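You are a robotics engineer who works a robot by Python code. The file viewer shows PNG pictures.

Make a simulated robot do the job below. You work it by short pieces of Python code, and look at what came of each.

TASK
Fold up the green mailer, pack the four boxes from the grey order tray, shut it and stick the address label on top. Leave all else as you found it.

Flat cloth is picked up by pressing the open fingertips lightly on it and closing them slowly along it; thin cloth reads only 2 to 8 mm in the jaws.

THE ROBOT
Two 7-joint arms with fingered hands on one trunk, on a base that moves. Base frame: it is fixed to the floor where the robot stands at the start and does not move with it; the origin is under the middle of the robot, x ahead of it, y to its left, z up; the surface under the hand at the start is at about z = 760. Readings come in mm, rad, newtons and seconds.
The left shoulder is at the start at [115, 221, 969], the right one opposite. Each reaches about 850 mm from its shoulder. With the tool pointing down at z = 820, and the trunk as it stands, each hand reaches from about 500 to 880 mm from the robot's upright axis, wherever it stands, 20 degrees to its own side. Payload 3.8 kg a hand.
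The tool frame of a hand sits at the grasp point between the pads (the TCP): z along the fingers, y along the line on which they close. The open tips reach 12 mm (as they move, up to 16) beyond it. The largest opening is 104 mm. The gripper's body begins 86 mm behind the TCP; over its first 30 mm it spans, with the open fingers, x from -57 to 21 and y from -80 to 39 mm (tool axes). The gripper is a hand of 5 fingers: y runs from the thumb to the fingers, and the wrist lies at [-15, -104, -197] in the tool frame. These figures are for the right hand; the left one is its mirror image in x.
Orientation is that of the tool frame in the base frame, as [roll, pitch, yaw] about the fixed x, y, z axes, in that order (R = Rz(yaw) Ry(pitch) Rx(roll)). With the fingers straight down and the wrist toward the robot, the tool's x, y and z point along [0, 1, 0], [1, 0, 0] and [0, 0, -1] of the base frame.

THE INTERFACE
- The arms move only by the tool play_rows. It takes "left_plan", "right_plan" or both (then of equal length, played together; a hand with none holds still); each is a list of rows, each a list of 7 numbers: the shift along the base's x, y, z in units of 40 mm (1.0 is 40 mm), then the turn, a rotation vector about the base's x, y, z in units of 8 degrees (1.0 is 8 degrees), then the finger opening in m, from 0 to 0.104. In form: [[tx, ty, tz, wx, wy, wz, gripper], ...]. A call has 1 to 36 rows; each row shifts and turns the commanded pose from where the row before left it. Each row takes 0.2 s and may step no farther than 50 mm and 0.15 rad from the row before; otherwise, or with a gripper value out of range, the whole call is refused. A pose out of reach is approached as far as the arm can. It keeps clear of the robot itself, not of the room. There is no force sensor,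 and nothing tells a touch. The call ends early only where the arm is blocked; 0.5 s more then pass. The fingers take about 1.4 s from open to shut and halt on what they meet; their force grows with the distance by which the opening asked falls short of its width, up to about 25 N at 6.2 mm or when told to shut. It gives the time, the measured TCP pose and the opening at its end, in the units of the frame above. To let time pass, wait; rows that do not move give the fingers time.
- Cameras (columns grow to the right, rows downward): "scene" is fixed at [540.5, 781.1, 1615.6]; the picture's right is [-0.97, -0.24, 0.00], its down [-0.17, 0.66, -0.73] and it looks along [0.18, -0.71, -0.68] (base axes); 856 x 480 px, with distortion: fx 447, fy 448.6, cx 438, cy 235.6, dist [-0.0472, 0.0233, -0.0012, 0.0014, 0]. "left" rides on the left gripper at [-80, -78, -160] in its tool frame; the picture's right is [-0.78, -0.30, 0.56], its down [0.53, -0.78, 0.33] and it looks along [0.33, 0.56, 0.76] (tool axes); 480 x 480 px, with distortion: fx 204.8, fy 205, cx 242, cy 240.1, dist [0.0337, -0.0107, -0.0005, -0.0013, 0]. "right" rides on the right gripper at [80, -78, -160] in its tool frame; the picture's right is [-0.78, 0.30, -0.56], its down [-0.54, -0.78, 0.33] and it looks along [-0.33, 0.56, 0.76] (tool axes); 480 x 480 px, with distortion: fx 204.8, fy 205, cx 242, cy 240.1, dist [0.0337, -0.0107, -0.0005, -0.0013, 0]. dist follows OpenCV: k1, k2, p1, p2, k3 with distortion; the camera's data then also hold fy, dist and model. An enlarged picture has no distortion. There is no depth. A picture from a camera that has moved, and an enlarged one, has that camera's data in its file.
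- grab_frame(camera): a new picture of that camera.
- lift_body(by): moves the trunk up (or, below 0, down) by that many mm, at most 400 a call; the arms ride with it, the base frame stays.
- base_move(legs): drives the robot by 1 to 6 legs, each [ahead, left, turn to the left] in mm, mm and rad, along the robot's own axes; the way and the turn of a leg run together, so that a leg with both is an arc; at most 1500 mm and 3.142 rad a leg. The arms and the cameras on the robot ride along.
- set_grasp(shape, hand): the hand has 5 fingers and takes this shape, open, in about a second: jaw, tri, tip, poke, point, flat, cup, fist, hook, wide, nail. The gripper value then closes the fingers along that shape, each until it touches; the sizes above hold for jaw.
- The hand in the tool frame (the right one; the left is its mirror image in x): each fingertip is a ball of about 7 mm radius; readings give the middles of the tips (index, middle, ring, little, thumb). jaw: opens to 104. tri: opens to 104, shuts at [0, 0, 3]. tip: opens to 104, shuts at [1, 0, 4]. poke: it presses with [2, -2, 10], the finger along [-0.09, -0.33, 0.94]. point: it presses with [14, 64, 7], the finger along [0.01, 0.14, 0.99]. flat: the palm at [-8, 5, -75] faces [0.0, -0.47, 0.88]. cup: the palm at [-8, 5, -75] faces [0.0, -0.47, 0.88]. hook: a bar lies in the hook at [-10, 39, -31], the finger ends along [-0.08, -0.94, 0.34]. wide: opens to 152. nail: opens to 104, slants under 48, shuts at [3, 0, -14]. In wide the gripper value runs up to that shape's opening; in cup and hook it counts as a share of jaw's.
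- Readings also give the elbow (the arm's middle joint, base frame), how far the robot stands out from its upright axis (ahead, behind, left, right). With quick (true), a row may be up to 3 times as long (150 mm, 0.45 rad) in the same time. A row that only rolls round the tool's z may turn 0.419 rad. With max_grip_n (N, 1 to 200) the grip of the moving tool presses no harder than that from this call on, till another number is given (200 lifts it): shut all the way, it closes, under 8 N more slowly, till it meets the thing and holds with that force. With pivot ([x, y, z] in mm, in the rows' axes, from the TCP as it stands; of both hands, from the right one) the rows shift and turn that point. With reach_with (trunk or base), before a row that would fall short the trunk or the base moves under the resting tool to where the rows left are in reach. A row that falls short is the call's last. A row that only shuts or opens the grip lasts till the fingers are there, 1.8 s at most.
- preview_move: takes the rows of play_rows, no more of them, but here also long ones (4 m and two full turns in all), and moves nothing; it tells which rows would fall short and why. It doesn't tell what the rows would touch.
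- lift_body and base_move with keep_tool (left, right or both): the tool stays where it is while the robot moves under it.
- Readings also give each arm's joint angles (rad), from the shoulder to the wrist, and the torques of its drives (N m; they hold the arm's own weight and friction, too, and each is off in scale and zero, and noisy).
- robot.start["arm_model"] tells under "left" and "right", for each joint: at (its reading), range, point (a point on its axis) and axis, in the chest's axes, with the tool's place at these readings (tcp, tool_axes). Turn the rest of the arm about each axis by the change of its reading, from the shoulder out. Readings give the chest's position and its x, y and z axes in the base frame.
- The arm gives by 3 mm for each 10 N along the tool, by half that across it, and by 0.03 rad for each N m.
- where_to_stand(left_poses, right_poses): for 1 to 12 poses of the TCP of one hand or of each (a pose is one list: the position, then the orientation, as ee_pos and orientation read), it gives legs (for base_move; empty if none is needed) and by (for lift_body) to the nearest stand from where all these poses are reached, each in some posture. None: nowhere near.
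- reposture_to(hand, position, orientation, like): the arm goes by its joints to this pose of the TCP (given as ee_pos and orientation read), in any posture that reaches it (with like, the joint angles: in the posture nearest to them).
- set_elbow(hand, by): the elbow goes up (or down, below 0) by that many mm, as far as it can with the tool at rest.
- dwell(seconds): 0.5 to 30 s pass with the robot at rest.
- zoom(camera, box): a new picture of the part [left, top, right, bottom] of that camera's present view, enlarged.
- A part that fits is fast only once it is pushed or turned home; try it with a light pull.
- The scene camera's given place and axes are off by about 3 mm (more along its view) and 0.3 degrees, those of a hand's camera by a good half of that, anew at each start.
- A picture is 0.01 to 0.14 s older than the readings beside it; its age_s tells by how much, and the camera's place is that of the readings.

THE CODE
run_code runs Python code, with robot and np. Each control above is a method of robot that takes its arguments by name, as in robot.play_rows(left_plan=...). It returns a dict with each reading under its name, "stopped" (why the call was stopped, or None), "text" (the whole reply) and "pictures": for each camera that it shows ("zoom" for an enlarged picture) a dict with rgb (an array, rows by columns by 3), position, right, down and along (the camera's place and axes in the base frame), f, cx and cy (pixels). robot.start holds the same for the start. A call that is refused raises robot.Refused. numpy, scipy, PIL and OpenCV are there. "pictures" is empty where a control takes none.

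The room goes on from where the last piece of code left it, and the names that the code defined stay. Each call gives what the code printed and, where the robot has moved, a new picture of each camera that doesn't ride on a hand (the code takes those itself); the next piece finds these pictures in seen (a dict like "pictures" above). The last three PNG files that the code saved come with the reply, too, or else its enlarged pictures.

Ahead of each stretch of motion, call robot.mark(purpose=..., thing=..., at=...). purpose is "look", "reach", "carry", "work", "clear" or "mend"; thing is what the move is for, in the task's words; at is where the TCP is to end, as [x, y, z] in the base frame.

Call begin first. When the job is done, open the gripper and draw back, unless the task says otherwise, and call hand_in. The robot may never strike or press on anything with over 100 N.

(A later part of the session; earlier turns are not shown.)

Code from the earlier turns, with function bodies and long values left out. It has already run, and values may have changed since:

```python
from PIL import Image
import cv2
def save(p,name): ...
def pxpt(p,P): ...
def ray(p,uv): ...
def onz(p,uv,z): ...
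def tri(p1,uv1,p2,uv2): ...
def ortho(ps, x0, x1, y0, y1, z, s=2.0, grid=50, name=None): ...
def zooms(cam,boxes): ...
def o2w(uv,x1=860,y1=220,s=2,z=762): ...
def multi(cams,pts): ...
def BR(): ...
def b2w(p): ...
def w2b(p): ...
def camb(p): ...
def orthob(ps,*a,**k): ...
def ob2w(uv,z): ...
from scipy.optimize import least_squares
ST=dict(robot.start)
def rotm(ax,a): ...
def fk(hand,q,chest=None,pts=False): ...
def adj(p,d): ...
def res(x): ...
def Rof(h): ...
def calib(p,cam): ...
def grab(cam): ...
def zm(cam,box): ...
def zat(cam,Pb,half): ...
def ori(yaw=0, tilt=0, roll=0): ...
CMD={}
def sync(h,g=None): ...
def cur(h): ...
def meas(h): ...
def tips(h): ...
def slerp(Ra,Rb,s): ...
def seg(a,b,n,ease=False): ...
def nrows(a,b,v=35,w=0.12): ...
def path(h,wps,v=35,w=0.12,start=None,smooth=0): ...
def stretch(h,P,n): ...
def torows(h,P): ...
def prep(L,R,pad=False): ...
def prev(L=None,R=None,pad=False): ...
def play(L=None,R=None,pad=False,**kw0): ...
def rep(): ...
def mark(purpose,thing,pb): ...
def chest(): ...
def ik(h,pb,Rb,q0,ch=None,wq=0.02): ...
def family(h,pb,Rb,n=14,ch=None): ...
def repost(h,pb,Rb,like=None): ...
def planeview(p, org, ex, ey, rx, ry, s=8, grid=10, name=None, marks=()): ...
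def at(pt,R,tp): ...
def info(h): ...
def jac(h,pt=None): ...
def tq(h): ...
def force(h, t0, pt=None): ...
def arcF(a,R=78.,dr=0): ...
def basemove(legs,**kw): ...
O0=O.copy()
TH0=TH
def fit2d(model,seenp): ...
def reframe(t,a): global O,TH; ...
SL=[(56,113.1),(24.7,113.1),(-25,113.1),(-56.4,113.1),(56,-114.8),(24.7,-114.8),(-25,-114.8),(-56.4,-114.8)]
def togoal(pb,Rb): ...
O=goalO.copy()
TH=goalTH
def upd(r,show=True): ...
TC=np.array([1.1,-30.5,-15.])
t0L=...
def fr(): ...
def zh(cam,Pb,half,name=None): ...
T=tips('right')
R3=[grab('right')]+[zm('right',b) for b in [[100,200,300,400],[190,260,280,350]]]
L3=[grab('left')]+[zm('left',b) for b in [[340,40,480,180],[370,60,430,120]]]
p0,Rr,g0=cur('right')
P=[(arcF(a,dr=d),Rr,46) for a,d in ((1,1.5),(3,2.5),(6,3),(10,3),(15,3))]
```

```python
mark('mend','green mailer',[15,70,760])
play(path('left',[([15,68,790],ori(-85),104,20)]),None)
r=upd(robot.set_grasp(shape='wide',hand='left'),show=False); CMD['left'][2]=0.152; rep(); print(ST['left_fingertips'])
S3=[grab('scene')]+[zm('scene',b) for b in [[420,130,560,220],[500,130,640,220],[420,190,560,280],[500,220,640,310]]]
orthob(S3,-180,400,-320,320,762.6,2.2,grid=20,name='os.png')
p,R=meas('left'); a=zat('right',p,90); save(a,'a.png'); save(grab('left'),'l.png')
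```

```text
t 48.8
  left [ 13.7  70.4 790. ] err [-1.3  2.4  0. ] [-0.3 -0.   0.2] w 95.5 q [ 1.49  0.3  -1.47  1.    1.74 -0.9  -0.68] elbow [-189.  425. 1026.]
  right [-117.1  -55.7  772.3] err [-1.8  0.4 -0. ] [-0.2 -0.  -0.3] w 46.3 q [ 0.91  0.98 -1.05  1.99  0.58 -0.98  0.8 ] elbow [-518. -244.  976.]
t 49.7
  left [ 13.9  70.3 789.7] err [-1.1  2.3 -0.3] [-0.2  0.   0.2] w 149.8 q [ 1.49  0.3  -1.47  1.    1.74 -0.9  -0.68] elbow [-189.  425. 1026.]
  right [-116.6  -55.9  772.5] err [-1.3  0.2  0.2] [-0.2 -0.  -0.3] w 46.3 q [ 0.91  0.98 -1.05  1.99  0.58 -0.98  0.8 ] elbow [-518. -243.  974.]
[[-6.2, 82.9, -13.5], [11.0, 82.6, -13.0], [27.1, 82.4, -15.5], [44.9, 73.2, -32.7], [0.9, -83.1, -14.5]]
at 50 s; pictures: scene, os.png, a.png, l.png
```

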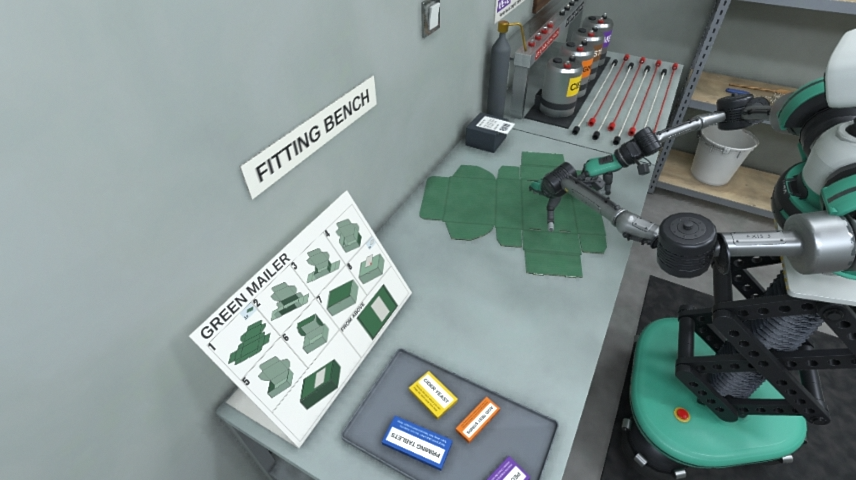

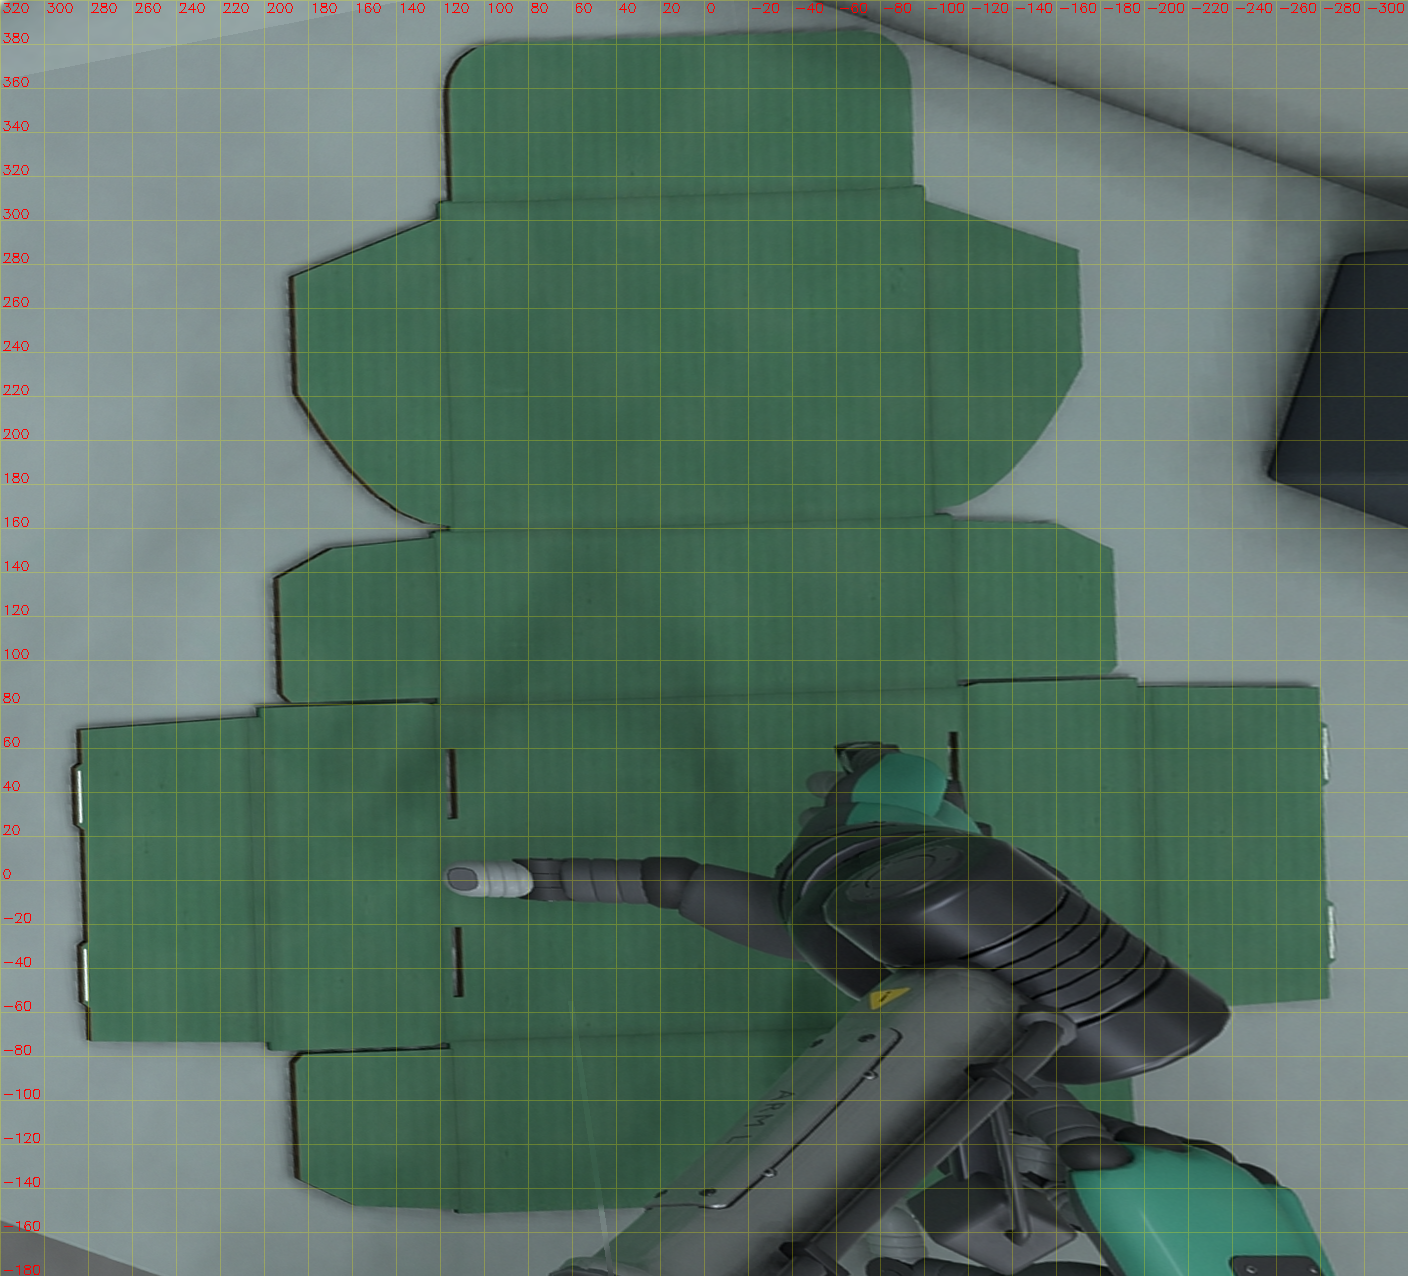

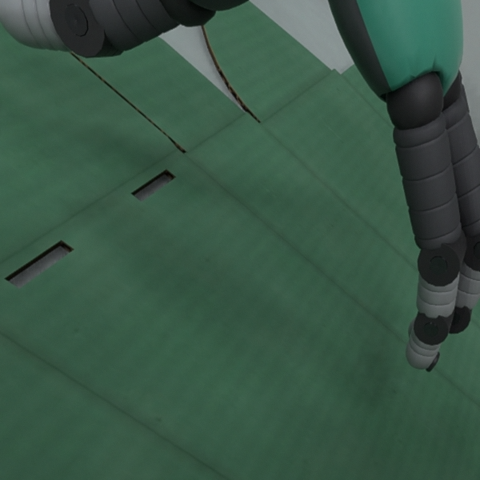

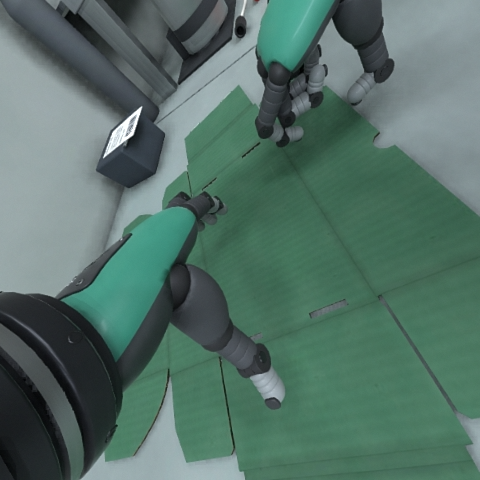

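```python
p,R=meas('left'); T=tips('left')
a=zat('right',T[0],18)
planeview(a,T[0],R[:,1],R[:,2],(-25,25),(-35,15),14,grid=5,name='a.png',marks=[(0,0)])
save(a,'b.png')
px=[(451,750),(455,818),(457,927),(460,996),(953,732)]
t,a_=fit2d(SL[:5],[(400-v/2.2,320-u/2.2) for u,v in px]); reframe(t,a_); rep()
```

```text
fit [ 7.3 -0.2] 1.95 res [0.5 0.5 0.3 0.2 0.1]
frame [ 482.8 -303.9    0. ] 7.9 edge [array([-225.,  132.,  760.]), array([-117.,  412.,  760.])]
t 49.7
  left [  9.   70.2 789.7] err [-1.   2.3 -0.3] [-0.2  0.   0.2] w 149.8 q [ 1.49  0.3  -1.47  1.    1.74 -0.9  -0.68] elbow [-182.  432. 1026.]
  right [-125.7  -51.4  772.5] err [-1.3  0.3  0.2] [-0.2 -0.  -0.3] w 46.3 q [ 0.91  0.98 -1.05  1.99  0.58 -0.98  0.8 ] elbow [-534. -225.  974.]
at 50 s; pictures: a.png, b.png
```

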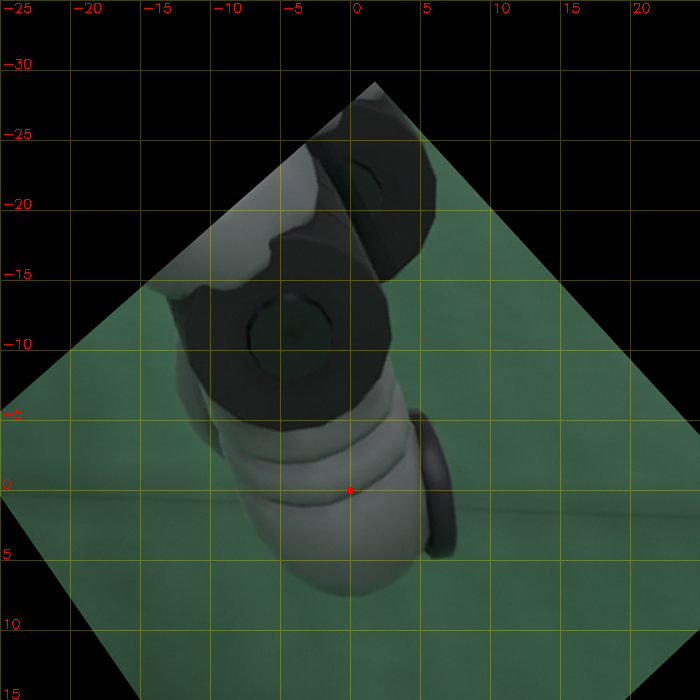

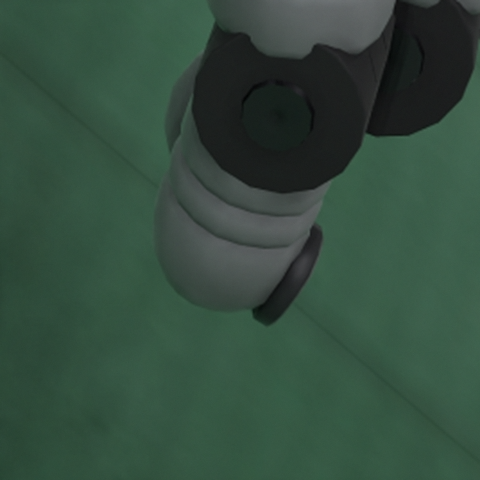

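```python
HR=ori(-85); HP=np.array([20,62,753.5])
Rg=togoal(at([-190,-75,775],ori(0,28),TC),ori(0,28))
mark('carry','green mailer',togoal(HP,HR)[0])
play(path('left',[(HP+[0,0,9],HR,152,16),(HP,HR,152,5)]),path('right',[(cur('right')[0]+[-40,5,14],slerp(cur('right')[1],Rg[1],0.3),46,12)]))
info('left'); print(force('left',t0L).round(1))
im0=robot.grab_frame(camera='left')['pictures']['left']['rgb']
g=togoal(HP,HR); a=(HP,HR,152)
L=seg(a,(g[0],g[1],152),10,ease=True); R=seg(cur('right'),(Rg[0],Rg[1],46),10,ease=True)
r=prev(L,R)
if 'fall short' not in r['text']:
    play(L[:3],R[:3]); info('left')
    im1=robot.grab_frame(camera='left')['pictures']['left']['rgb']
    Image.fromarray(np.hstack([im0,im1])).save('a.png')
```

```text
t 51.0
  left [ 19.5  64.2 755.2] err [-0.5  2.2  1.7] [-0.7 -0.1 -0. ] w 150.9 q [ 1.43  0.22 -1.45  0.84  1.74 -0.86 -0.77] elbow [-191.  407. 1009.]
  right [-165.9  -45.7  787.3] err [-1.5  1.   1. ] [0.  0.2 0.1] w 46.3 q [ 0.77  1.1  -1.01  2.22  0.3  -1.02  1.07] elbow [-572. -237.  981.]
    left z 755.2 err [-0.5  2.2  1.7] tq [15.15, -1.53, 4.54, 1.94, 0.07, 0.43, 0.01] tips [-5.7, 83.4, -13.6] [11.1, 84.7, -14.3] [0.1, -84.2, -15.7]
[0.1 2.6 7. ]
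preview 10 rows: every row is in reach
left fingertips at the last pose, as now bent (base frame): [[387.0, -250.0, 758.0], [404.0, -253.0, 758.0], [421.0, -255.0, 761.0], [438.0, -250.0, 780.0], [416.0, -85.0, 759.0]]
right fingertips at the last pose, as now bent (base frame): [[220.0, -267.0, 795.0], [173.0, -266.0, 808.0], [164.0, -280.0, 814.0], [157.0, -290.0, 819.0], [167.0, -255.0, 767.0]]
t 52.0
  left [ -1.3  85.2 755.8] err [0.2 1.4 2.3] [-0.3 -0.1  0.2] w 150.9 q [ 1.4   0.33 -1.44  1.01  1.74 -0.89 -0.8 ] elbow [-191.  439. 1008.]
  right [-195.9  -12.2  783.4] err [-2.4  1.6 -0.3] [ 0.1 -0.   0.1] w 46.3 q [ 0.66  1.08 -1.07  2.34  0.02 -1.15  1.26] elbow [-578. -226.  969.]
    left z 755.8 err [0.2 1.4 2.3] tq [14.11, 0.31, 4.8, 1.37, 0.19, -0.37, 0.04] tips [-5.7, 83.4, -13.6] [10.2, 85.3, -14.3] [-0.6, -84.5, -15.6]
at 52 s; pictures: scene, a.png
```

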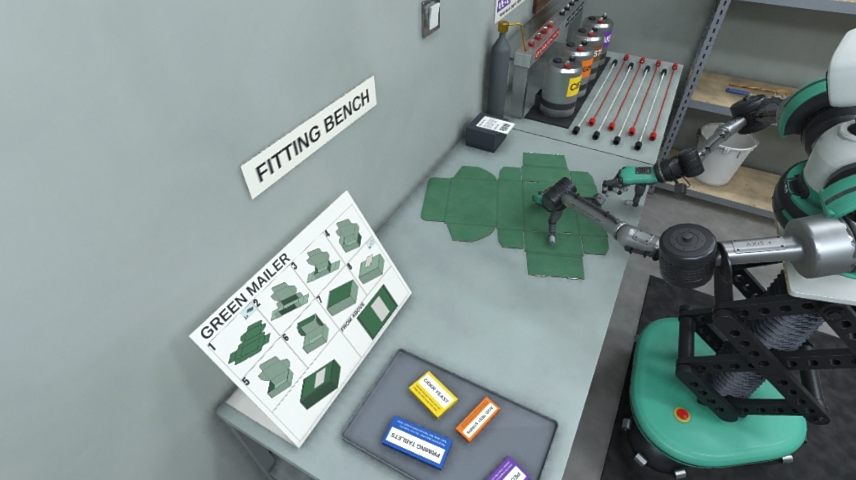

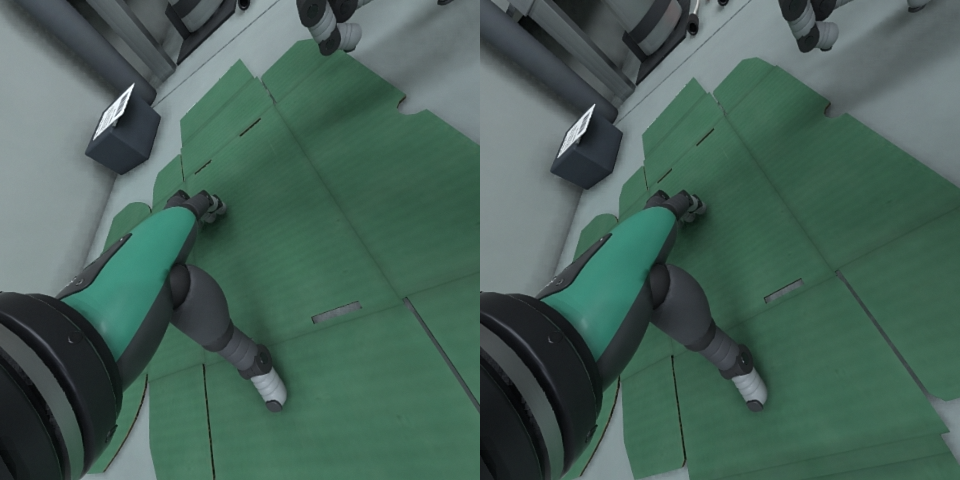

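```python
def sceneortho(name='os.png',x=(-180,400),y=(-320,320),s=2.2,z=762.6):
    sc=grab('scene'); ps=[sc]
    for uc in np.linspace(x[0]+110,x[1]-110,3):
        for vc in np.linspace(y[0]+140,y[1]-140,2):
            u,v=pxpt(sc,b2w([uc,vc,z]))[0]; u=min(max(u,75),780); v=min(max(v,43),436)
            ps.append(zm('scene',[u-75,v-42,u+75,v+42]))
    return orthob(ps,x[0],x[1],y[0],y[1],z,s,grid=20,name=name)
sceneortho();
```

```text
at 52 s; pictures: os.png
```

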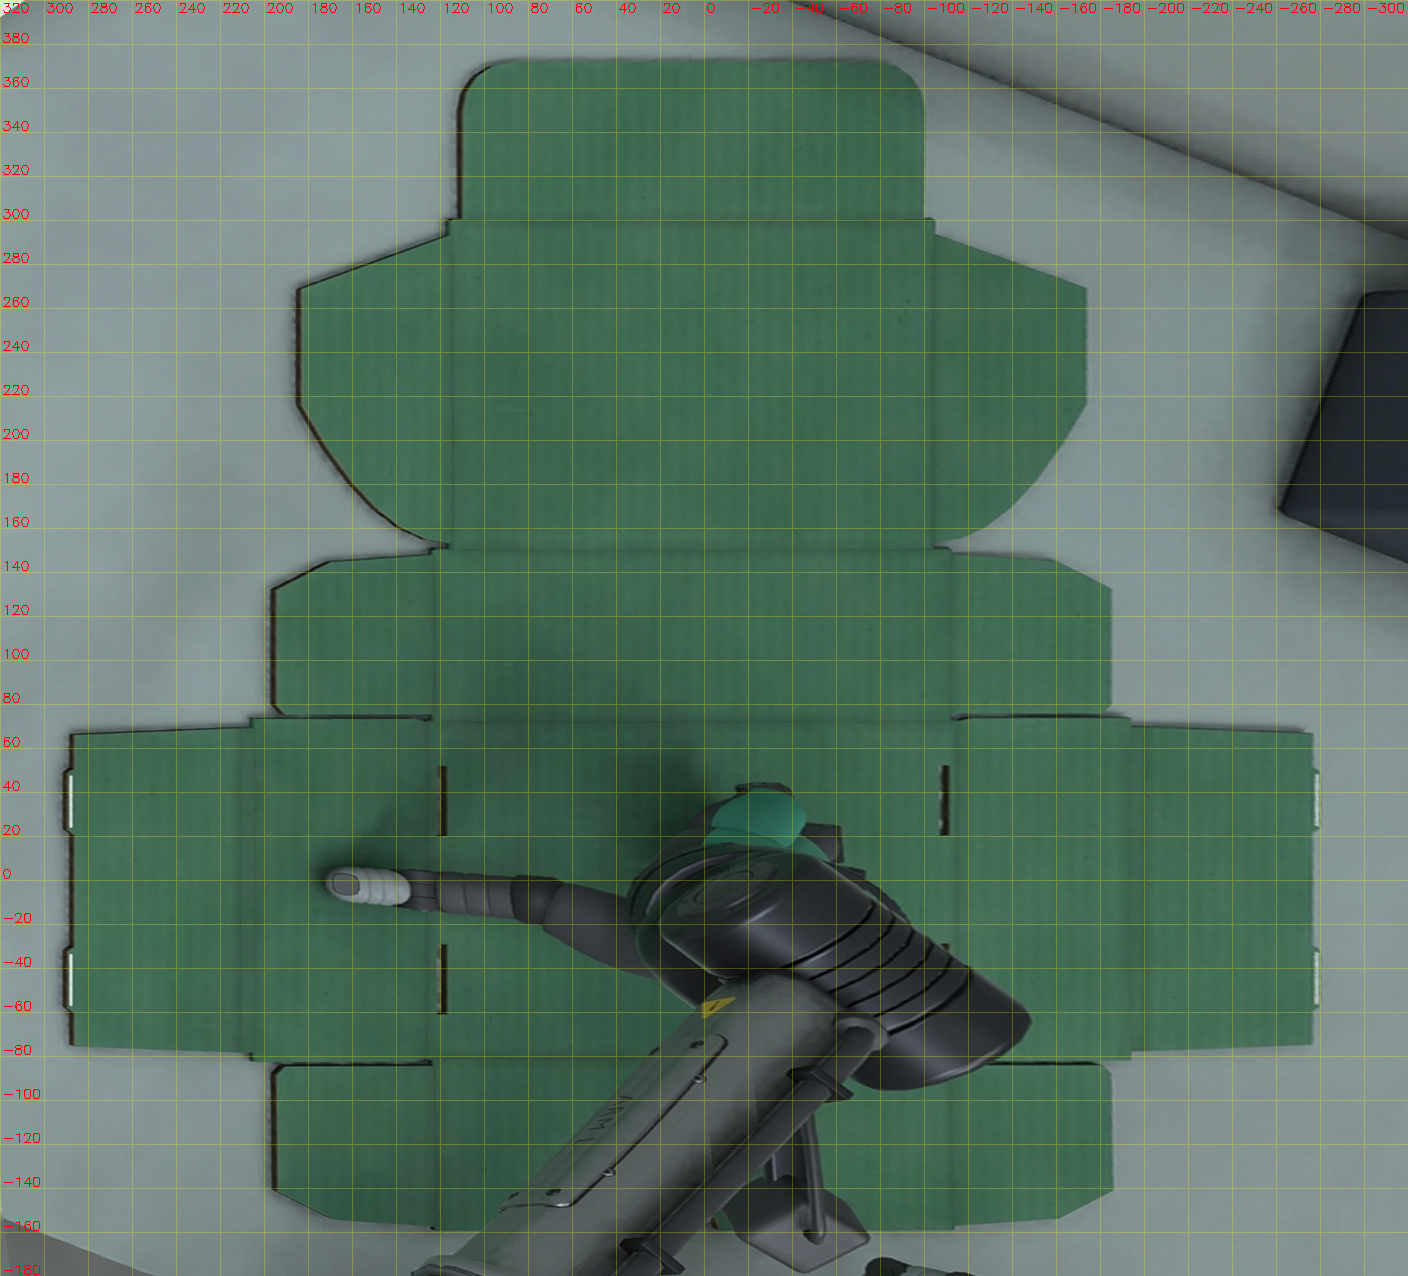

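```python
reframe((-4.4,5.4),0)
IL=np.array([-6,83,-13.5]); IR=np.array([-0.4,57.7,2.8])
RL=ori(-85,-2.5); RR=ori(-8,-4)
c=cur('left')
L=path('left',[(c[0]+[6,10,20],None,152),(at([88,195,792],RL,IL),RL,152),(at([94,205,772],RL,IL),RL,152,12)],v=30,smooth=1)
R=path('right',[(at([-40,-120,820],RR,IR),RR,104),(at([88,-198,795],RR,IR),RR,104),(at([94,-205,773],RR,IR),RR,104,12)],v=35,smooth=1)
r=prev(L,R)
mark('reach','green mailer',R[-1][0])
if 'fall short' not in r['text']:
    play(L,R); t0L=tq('left'); t0R=tq('right'); print(tips('left').round(1),tips('right').round(1))
    zh('left',tips('left')[0],60,'a.png'); zh('right',tips('right')[0],60,'b.png')
```

```text
frame [ 477.7 -299.2    0. ] 7.9 edge [array([-220.,  127.,  760.]), array([-113.,  407.,  760.])]
preview 11 rows: every row is in reach
left fingertips at the last pose, as now bent (base frame): [[547.0, -84.0, 763.0], [564.0, -82.0, 762.0], [580.0, -76.0, 766.0], [595.0, -66.0, 785.0], [515.0, 80.0, 770.0]]
right fingertips at the last pose, as now bent (base frame): [[575.0, -489.0, 784.0], [544.0, -499.0, 819.0], [541.0, -515.0, 828.0], [541.0, -526.0, 834.0], [515.0, -489.0, 789.0]]
t 54.7
  left [ 93.1 288.3 760.6] err [ 0.4 -0.4 -1.5] [-0.3 -0.1 -0. ] w 151.0 q [ 1.39  0.64 -1.33  0.9   1.88 -1.08 -1.13] elbow [-192.  527. 1018.]
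  right [  35.5 -196.   780.8] err [-1.7  0.6  1. ] [-0.1  0.2  0.1] w 101.8 q [ 1.3   0.47 -0.95  0.82  0.96 -0.98  0.09] elbow [-376. -150.  998.]
[[ 94.7 204.3 771.1]
 [111.5 206.4 771.2]
 [128.1 207.  774. ]
 [146.  214.5 794.6]
 [ 85.2 371.8 779.4]] [[  93.4 -203.3  773.2]
 [  33.3 -205.   827.4]
 [  28.9 -220.   836.3]
 [  26.8 -231.1  842.2]
 [ -22.7 -187.6  783. ]]
at 55 s; pictures: scene, a.png, b.png
```

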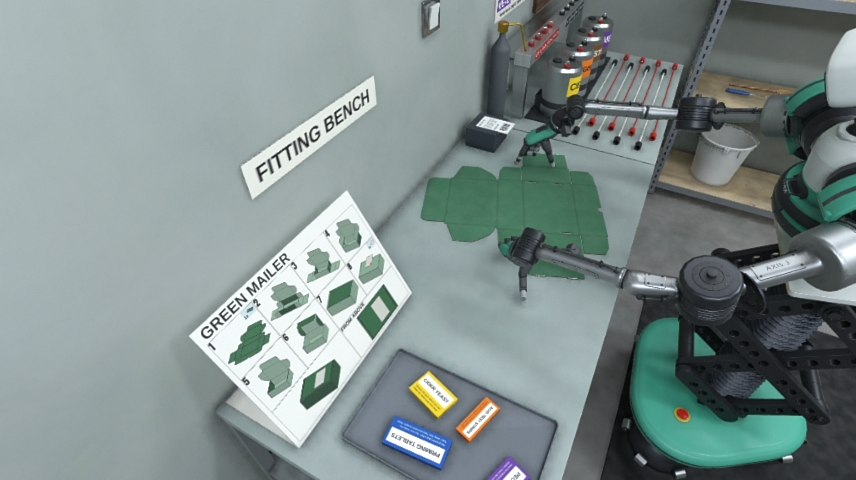

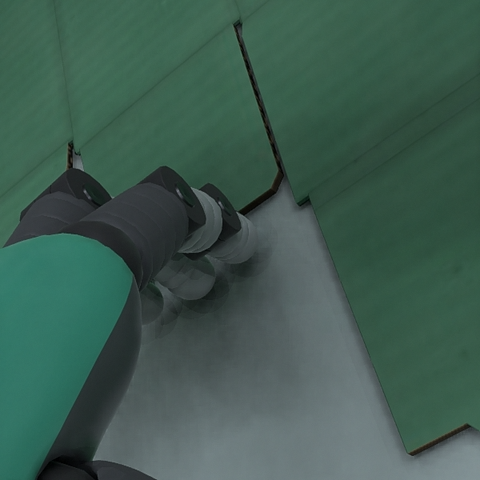

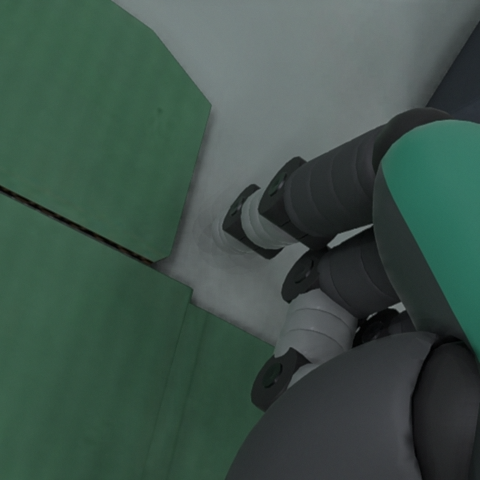

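```python
goalO=np.array(O0)+rotm([0,0,1],TH0)@np.array([-124,-15,0.]); goalTH=TH0-np.radians(2.0)
def along(s,pb,Rb):
    Rg=rotm([0,0,1],TH+(goalTH-TH)*s); return w2b(Rg@np.array(pb,float)+O+(goalO-O)*s),BR().T@Rg@Rb
play(path('left',[(at([93,203,766],RL,IL),RL,152,4)]),path('right',[(at([93,-203,765],RR,IR),RR,104,5)]))
FL=force('left',t0L,IL); FR=force('right',t0R,IR); print(FL.round(1),FR.round(1),tips('left')[0].round(1),tips('right')[0].round(1))
L=[(at([85,199,766],RL,IL),RL,152)]; R=[(at([85,-197,765],RR,IR),RR,104)]
for i in range(1,15):
    s=i/14; s=0.5*s+0.5*(3*s*s-2*s**3)
    p,Q=along(s,at([84,198.5,766],RL,IL),RL); L.append((p,Q,152))
    Q0=ori(-8+12*s,-4); p,Q=along(s,at([84,-196,765],Q0,IR),Q0); R.append((p,Q,104))
r=prev(L,R)
if 'fall short' not in r['text'] and 1<FL[2]<9 and 1<FR[2]<9:
    mark('carry','green mailer',R[-1][0])
    play(L,R); O=goalO.copy(); TH=goalTH; print(tips('left')[0].round(1),tips('right')[0].round(1)); sceneortho()
```

```text
t 55.6
  left [ 91.4 286.2 755.7] err [-0.3 -0.5 -0.4] [-0.7 -0.3  0. ] w 151.0 q [ 1.38  0.63 -1.32  0.9   1.88 -1.07 -1.14] elbow [-193.  527. 1016.]
  right [  36.3 -193.2  772.9] err [0.1 1.5 1.1] [-0.2  0.1 -0.1] w 101.8 q [ 1.28  0.46 -0.96  0.82  0.95 -0.96  0.1 ] elbow [-381. -150.  991.]
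[0.5 0.6 3.5] [-0.8 -0.1  1.7] [ 93.1 202.2 766.6] [  93.3 -201.5  766.2]
preview 15 rows: every row is in reach
left fingertips at the last pose, as now bent (base frame): [[494.0, -70.0, 757.0], [511.0, -73.0, 756.0], [528.0, -75.0, 760.0], [546.0, -72.0, 780.0], [523.0, 95.0, 764.0]]
right fingertips at the last pose, as now bent (base frame): [[403.0, -454.0, 757.0], [344.0, -454.0, 811.0], [339.0, -469.0, 820.0], [337.0, -480.0, 826.0], [288.0, -435.0, 767.0]]
t 59.1
  left [ 73.2 304.5 756.4] err [ 0.6 -0.4  0.3] [-1.3  0.1  0.5] w 151.8 q [ 1.4   0.58 -1.32  0.74  1.96 -1.31 -1.55] elbow [-186.  512. 1015.]
  right [-154.1 -125.1  770.5] err [-1.1 -0.7 -1.3] [-0.4 -0.1  0.1] w 96.5 q [ 0.9   1.07 -0.98  1.96  0.7  -1.15  0.89] elbow [-543. -242.  991.]
[ 85.1 199.4 768.5] [  83.9 -196.9  764.5]
at 59 s; pictures: scene, os.png
```

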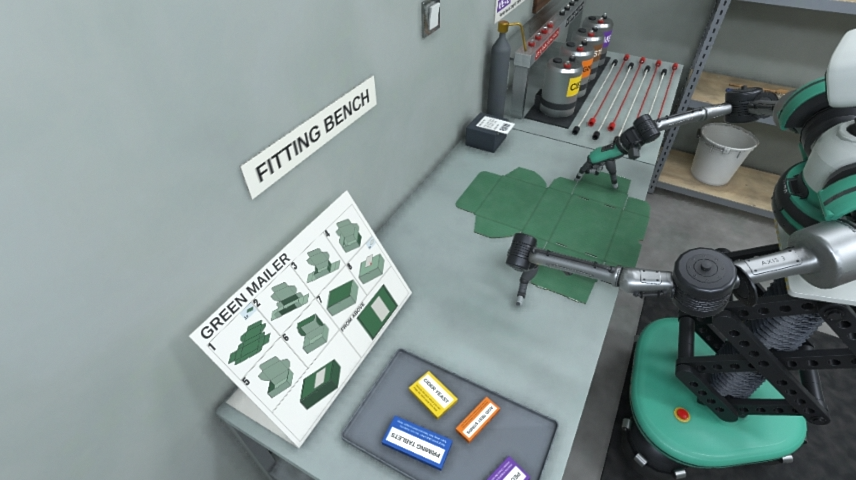

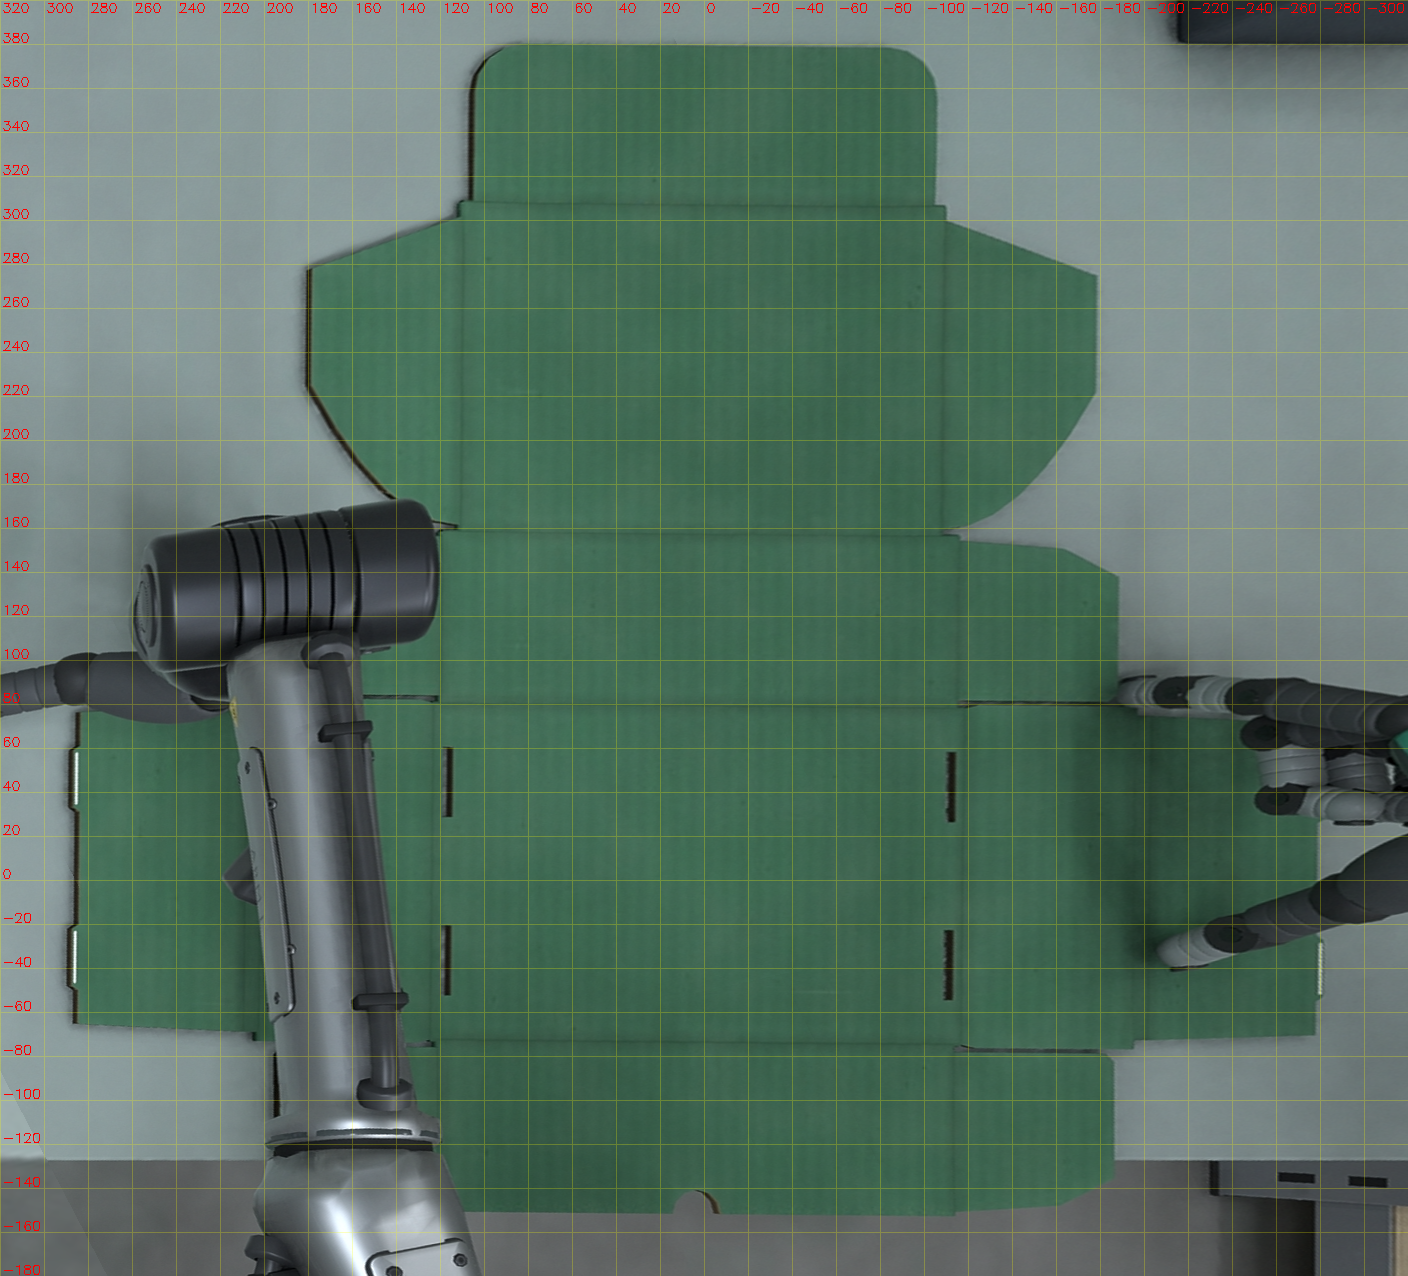

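```python
px=[(449,748),(449,816),(448,927),(447,995),(951,753),(951,822),(949,931),(948,1000)]
t,a_=fit2d(SL,[(400-v/2.2,320-u/2.2) for u,v in px]); reframe(t,a_)
HR=ori(-85); HP=np.array([25,75,753.])
Rr=ori(0,28)
c=cur('left'); d=cur('right')
L=path('left',[(c[0]+[0,0,18],None,152),(HP+[6,18,28],HR,152),(HP+[0,0,8],HR,152,14)],v=32,smooth=1)
R=path('right',[(d[0]+[0,0,22],None,104),(at([-150,-95,805],ori(0,22),TC),ori(0,22),50),(at([-178,-72,778],Rr,TC),Rr,46,25),(at([-173,-70,750],Rr,TC),Rr,46,18)],v=38,smooth=1)
r=prev(L,R)
mark('reach','front wall of the green mailer',R[-1][0])
if 'fall short' not in r['text']:
    play(L,R); t0L=tq('left'); t0R=tq('right'); print(tips('right').round(1),ST['right_fingertips'])
    save(zm('right',[140,170,380,410]),'a.png'); save(grab('left'),'l.png')
```

```text
fit [2.9 3.1] -0.58 res [0.3 0.3 0.4 0.1 0.  0.4 0.1 0.2]
frame [ 366.2 -240.7    0. ] -13.78 edge [array([-129.,    6.,  760.]), array([-133.,  306.,  760.])]
preview 10 rows: every row is in reach
left fingertips at the last pose, as now bent (base frame): [[394.0, -256.0, 766.0], [411.0, -258.0, 764.0], [428.0, -261.0, 768.0], [447.0, -258.0, 788.0], [425.0, -92.0, 765.0]]
right fingertips at the last pose, as now bent (base frame): [[263.0, -289.0, 764.0], [190.0, -281.0, 783.0], [180.0, -295.0, 789.0], [174.0, -304.0, 794.0], [168.0, -266.0, 714.0]]
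t 63.8
  left [ 23.7  76.5 757.8] err [-1.3  1.5 -3.2] [0.1 0.1 0.6] w 151.9 q [ 1.36  0.54 -1.43  1.31  1.79 -1.   -0.99] elbow [-241.  362. 1003.]
  right [-140.4  -71.2  750.5] err [-1.4 -0.1 -0.6] [-0.2  0.1 -0.1] w 48.5 q [ 0.5   0.83 -1.41  2.35 -0.71 -1.54  1.56] elbow [-349. -411.  893.]
[[-117.9  -70.2  773.7]
 [-166.4  -80.1  791.3]
 [-173.3  -96.2  796.2]
 [-176.5 -107.7  801.6]
 [-173.2  -69.7  749.3]] [[1.0, 30.8, -9.9], [-9.1, -3.8, -48.2], [-25.2, -7.6, -55.6], [-36.8, -7.9, -61.9], [1.4, -29.5, -14.3]]
at 64 s; pictures: scene, a.png, l.png
```

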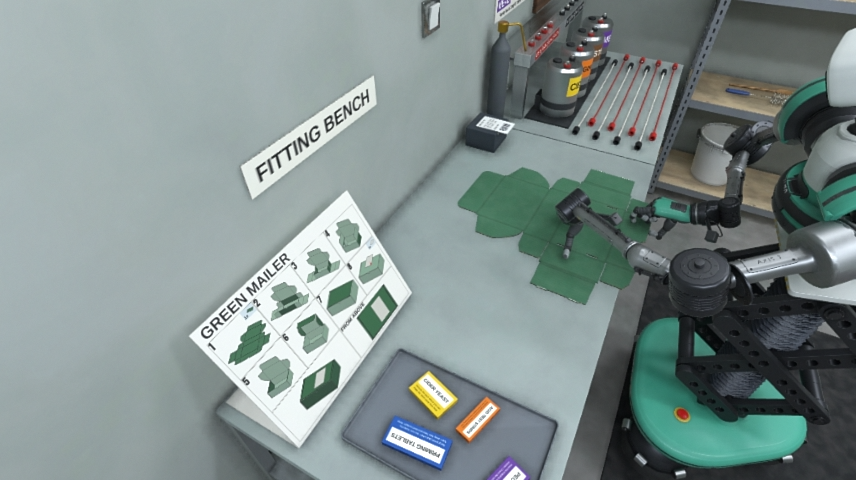

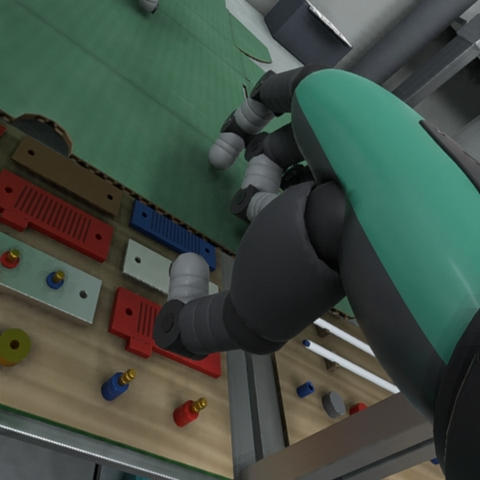

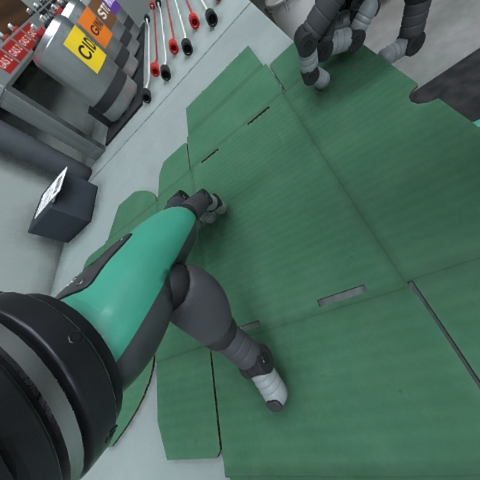

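```python
Rr=ori(0,30)
def farc(al,r=66,v=-70,off=10.4,Rr=Rr):
    a=np.radians(al); c=np.array([-76.5-r*np.cos(a)-off*np.sin(a),v,762+r*np.sin(a)-off*np.cos(a)]); return (at(c,Rr,TC),Rr,46)
HP=np.array([25,75,755.])
R=[(at([-160,-70,750],Rr,TC),Rr,46),(at([-148,-70,750.5],Rr,TC),Rr,46),(at([-142,-70,751.5],Rr,TC),Rr,46)]+[farc(a) for a in (6,15,27,40,53,66,79,92,103,110,113)]
L=[(HP+[0,0,2],HR,152)]+[(HP,HR,152)]*(len(R)-1)
r=prev(L,R)
mark('work','front wall of the green mailer',R[-1][0])
if 'fall short' not in r['text']:
    play(L,R); fr()
    save(grab('right'),'a.png'); save(grab('left'),'l.png'); zh('scene',[-40,60,790],50,'s.png')
```

```text
preview 14 rows: every row is in reach
left fingertips at the last pose, as now bent (base frame): [[394.0, -256.0, 760.0], [411.0, -258.0, 758.0], [428.0, -261.0, 762.0], [447.0, -258.0, 782.0], [425.0, -92.0, 759.0]]
right fingertips at the last pose, as now bent (base frame): [[348.0, -309.0, 845.0], [298.0, -307.0, 861.0], [288.0, -321.0, 866.0], [281.0, -332.0, 871.0], [295.0, -296.0, 820.0]]
t 67.1
  left [ 26.1  75.2 756.9] err [1.1 0.2 1.9] [-0.5 -0.4  0.5] w 151.1 q [ 1.36  0.54 -1.42  1.3   1.8  -1.   -1.  ] elbow [-239.  363. 1003.]
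  right [-29.4 -70.5 828. ] err [-3.   0.6 -1.1] [-0.4  0.1 -0. ] w 45.0 q [ 0.74  0.81 -1.19  2.31 -0.34 -1.47  1.39] elbow [-291. -402.  918.]
   FL [2.8 0.4 6.7] FR [-12.3  -4.3  -1.4] thumb [-62.8 -69.9 826. ] [0.6, -30.0, -14.9] index [-10.6 -68.1 855.1]
at 67 s; pictures: scene, a.png, l.png, s.png
```

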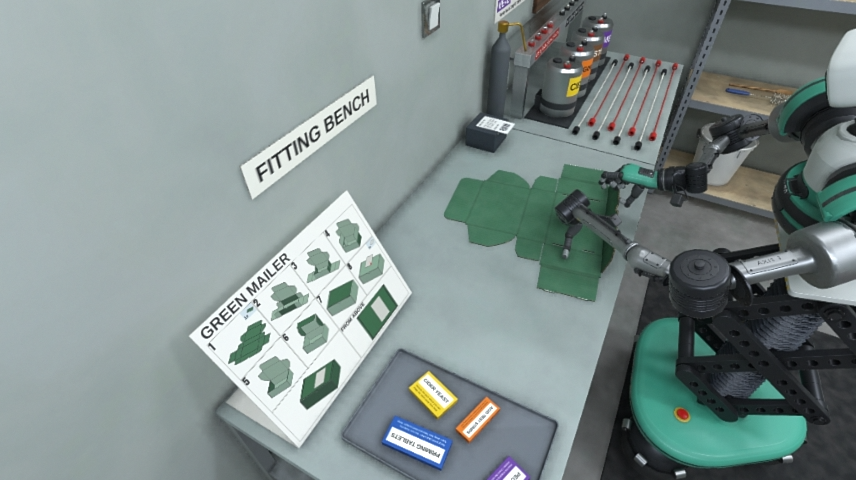

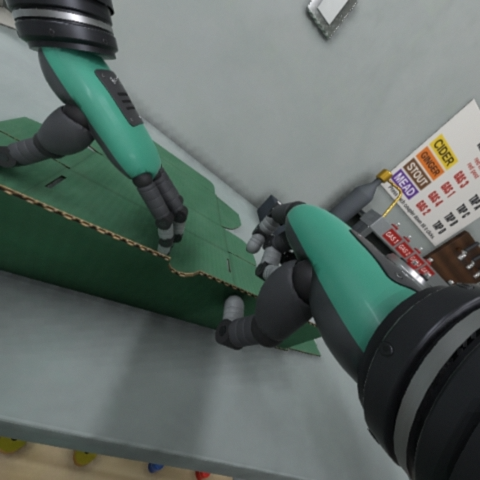

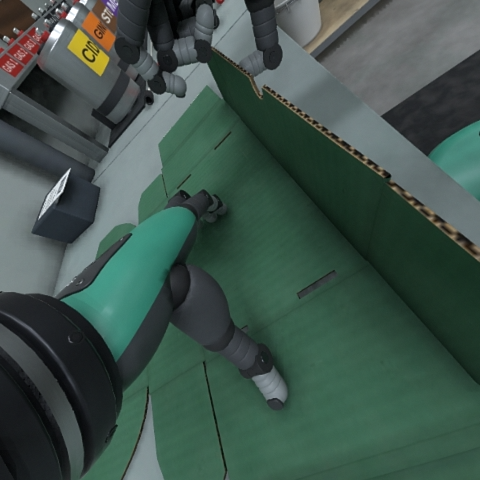

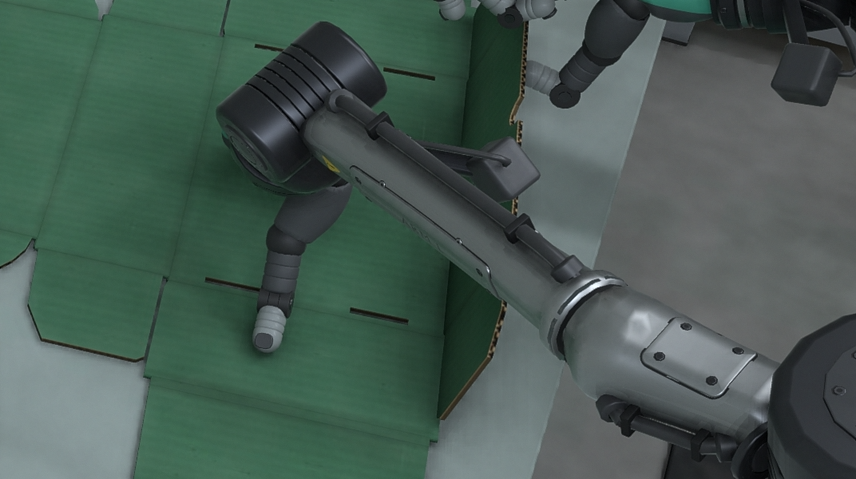

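```python
ZH=761.6
def hT(p,ax,deg):
    R=rotm(ax,np.radians(deg)); T=np.eye(4); T[:3,:3]=R; p=np.array([p[0],p[1],ZH]); T[:3,3]=p-R@p; return T
ANG=dict(F=0,B=0,lid=0,tuck=0,eFL=0,eFR=0,eBL=0,eBR=0,fL=0,fR=0,oL=0,sL=0,iL=0,oR=0,sR=0,iR=0)
def frames(A,pose=(0,0,0)):
    T0=np.eye(4); T0[:3,:3]=rotm([0,0,1],np.radians(pose[2])); T0[:2,3]=pose[:2]
    T={'floor':T0}
    T['F']=T0@hT((-76.5,0),[0,1,0],A['F']); T['B']=T0@hT((76.5,0),[0,-1,0],A['B'])
    T['lid']=T['B']@hT((155,0),[0,-1,0],A['lid']); T['tuck']=T['lid']@hT((304,0),[0,-1,0],A['tuck'])
    for n,s in (('L',1),('R',-1)):
        T['eF'+n]=T['F']@hT((0,s*118),[s,0,0],A['eF'+n]); T['eB'+n]=T['B']@hT((0,s*118),[s,0,0],A['eB'+n])
        T['f'+n]=T['lid']@hT((0,s*109.8),[s,0,0],A['f'+n])
        T['o'+n]=T0@hT((0,s*120.5),[s,0,0],A['o'+n]); T['s'+n]=T['o'+n]@hT((0,s*199.4),[s,0,0],A['s'+n]); T['i'+n]=T['s'+n]@hT((0,s*205.6),[s,0,0],A['i'+n])
    return T
POLY={'floor':[(-76.5,-120.5),(-76.5,120.5),(76.5,120.5),(76.5,-120.5)],
 'F':[(-76.5,-118),(-76.5,118),(-154.5,118),(-154.5,10.5),(-144,0),(-154.5,-10.5),(-154.5,-118)],'B':[(76.5,-118),(76.5,118),(155,118),(155,-118)],
 'lid':[(155,-110),(155,110),(304,110),(304,-110)],'tuck':[(304,-105),(304,105),(356,105),(370,99),(376.5,85),(376.5,-85),(370,-99),(356,-105)]}
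for n,s in (('L',1),('R',-1)):
    ear=[(79.8,118),(79.8,185.5),(84,190),(136.5,190),(149,165),(152.5,118)]
    POLY['eB'+n]=[(u,s*v) for u,v in ear]; POLY['eF'+n]=[(-u,s*v) for u,v in ear]
    POLY['f'+n]=[(u,s*v) for u,v in [(157,110),(159.5,123),(170,142),(191,160),(220,178),(273,178),(297.5,110)]]
    POLY['o'+n]=[(-78,s*120.5),(-78,s*199.4),(78,s*199.4),(78,s*120.5)]
    POLY['s'+n]=[(-74,s*199.4),(-74,s*205.6),(74,s*205.6),(74,s*199.4)]
    POLY['i'+n]=[(u,s*v) for u,v in [(-74,205.6),(-70.7,281.3),(-55,281.3),(-53,284.6),(-28,284.6),(-26,281.3),(26,281.3),(28,284.6),(53,284.6),(55,281.3),(70.7,281.3),(74,205.6)]]
def mp(T,panel,u,v,dz=0): return (T[panel]@np.array([u,v,ZH+dz,1]))[:3]
def overlay(p,A,pose=(0,0,0),name=None,sc=1):
    T=frames(A,pose); im=np.ascontiguousarray(cv2.resize(np.asarray(p['rgb']),None,fx=sc,fy=sc,interpolation=cv2.INTER_CUBIC)); c=camb(p)
    items=list(POLY.items())+[('floor',[(a*25,s*114),(a*56,s*114)]) for a in (1,-1) for s in (1,-1)]
    for k,poly in items:
        P=np.array([mp(T,k,*q) for q in poly])
        for i in range(len(P)):
            Q=np.linspace(P[i],P[(i+1)%len(P)],8); d=Q-c['position']; ok=(d@c['along'])>0.5*np.linalg.norm(d,axis=1)
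            uv=(pxpt(c,Q)+0.5)*sc-0.5
            for j in range(7):
                if ok[j] and ok[j+1] and np.abs(uv[j:j+2]).max()<5000: cv2.line(im,tuple(int(x*16) for x in uv[j]),tuple(int(x*16) for x in uv[j+1]),(255,0,255),1,cv2.LINE_AA,4)
    if name: Image.fromarray(im).save(name)
    return im
def fitmodel(picks,free,A=None,pose=(0,0,0),fitpose=True):
    # picks: (picture, pixel, panel, u, v)
    A=dict(A or ANG)
    def un(x):
        B=dict(A); B.update(dict(zip(free,x[3:]))); return B,(x[:3] if fitpose else np.array(pose,float))
    def f(x):
        B,ps=un(x); T=frames(B,ps); r=[]
        for p,uv,k,u,v,*dz in picks:
            c=camb(p); d=ray(c,uv); X=mp(T,k,u,v,*dz)-c['position']; r+=list(X-d*(X@d))
        return np.array(r+list(1e-3*(x[:3]-pose)))
    s=least_squares(f,np.array(list(pose)+[A[k] for k in free],float)); B,ps=un(s.x)
    print('pose',np.round(ps,1),{k:round(float(B[k]),1) for k in free},'res',np.linalg.norm(s.fun[:-3].reshape(-1,3),axis=1).round(1))
    return B,ps
sp=zh('scene',[-40,60,790],50); lp=grab('left')
A1,ps=fitmodel([(sp,(206,280),'floor',56,113.5),(sp,(351,310),'floor',-25,113.5),(sp,(407,322),'floor',-56.4,113.5),(sp,(384,69),'floor',-25,-114),(sp,(435,78),'floor',-56.4,-114),(sp,(255,46),'floor',56,-114),
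 (sp,(510,121),'F',-154.5,-10.5),(sp,(519,122),'F',-154.5,10.5),(sp,(490,357),'eFL',-136.5,190),(lp,(265,88),'F',-154.5,10.5),(lp,(388,180),'F',-154.5,118)][:6]+[(lp,(265,88),'F',-154.5,10.5),(lp,(388,180),'F',-154.5,118)],['F'],A=dict(ANG,F=100))
overlay(sp,A1,ps,'s.png',1.5); overlay(lp,A1,ps,'l.png',2);
```

```text
pose [28.1 -2.4  9.7] {'F': 78.4} res [0.8 0.4 0.3 1.  1.5 0.3 0.9 0.9]
at 67 s; pictures: s.png, l.png
```

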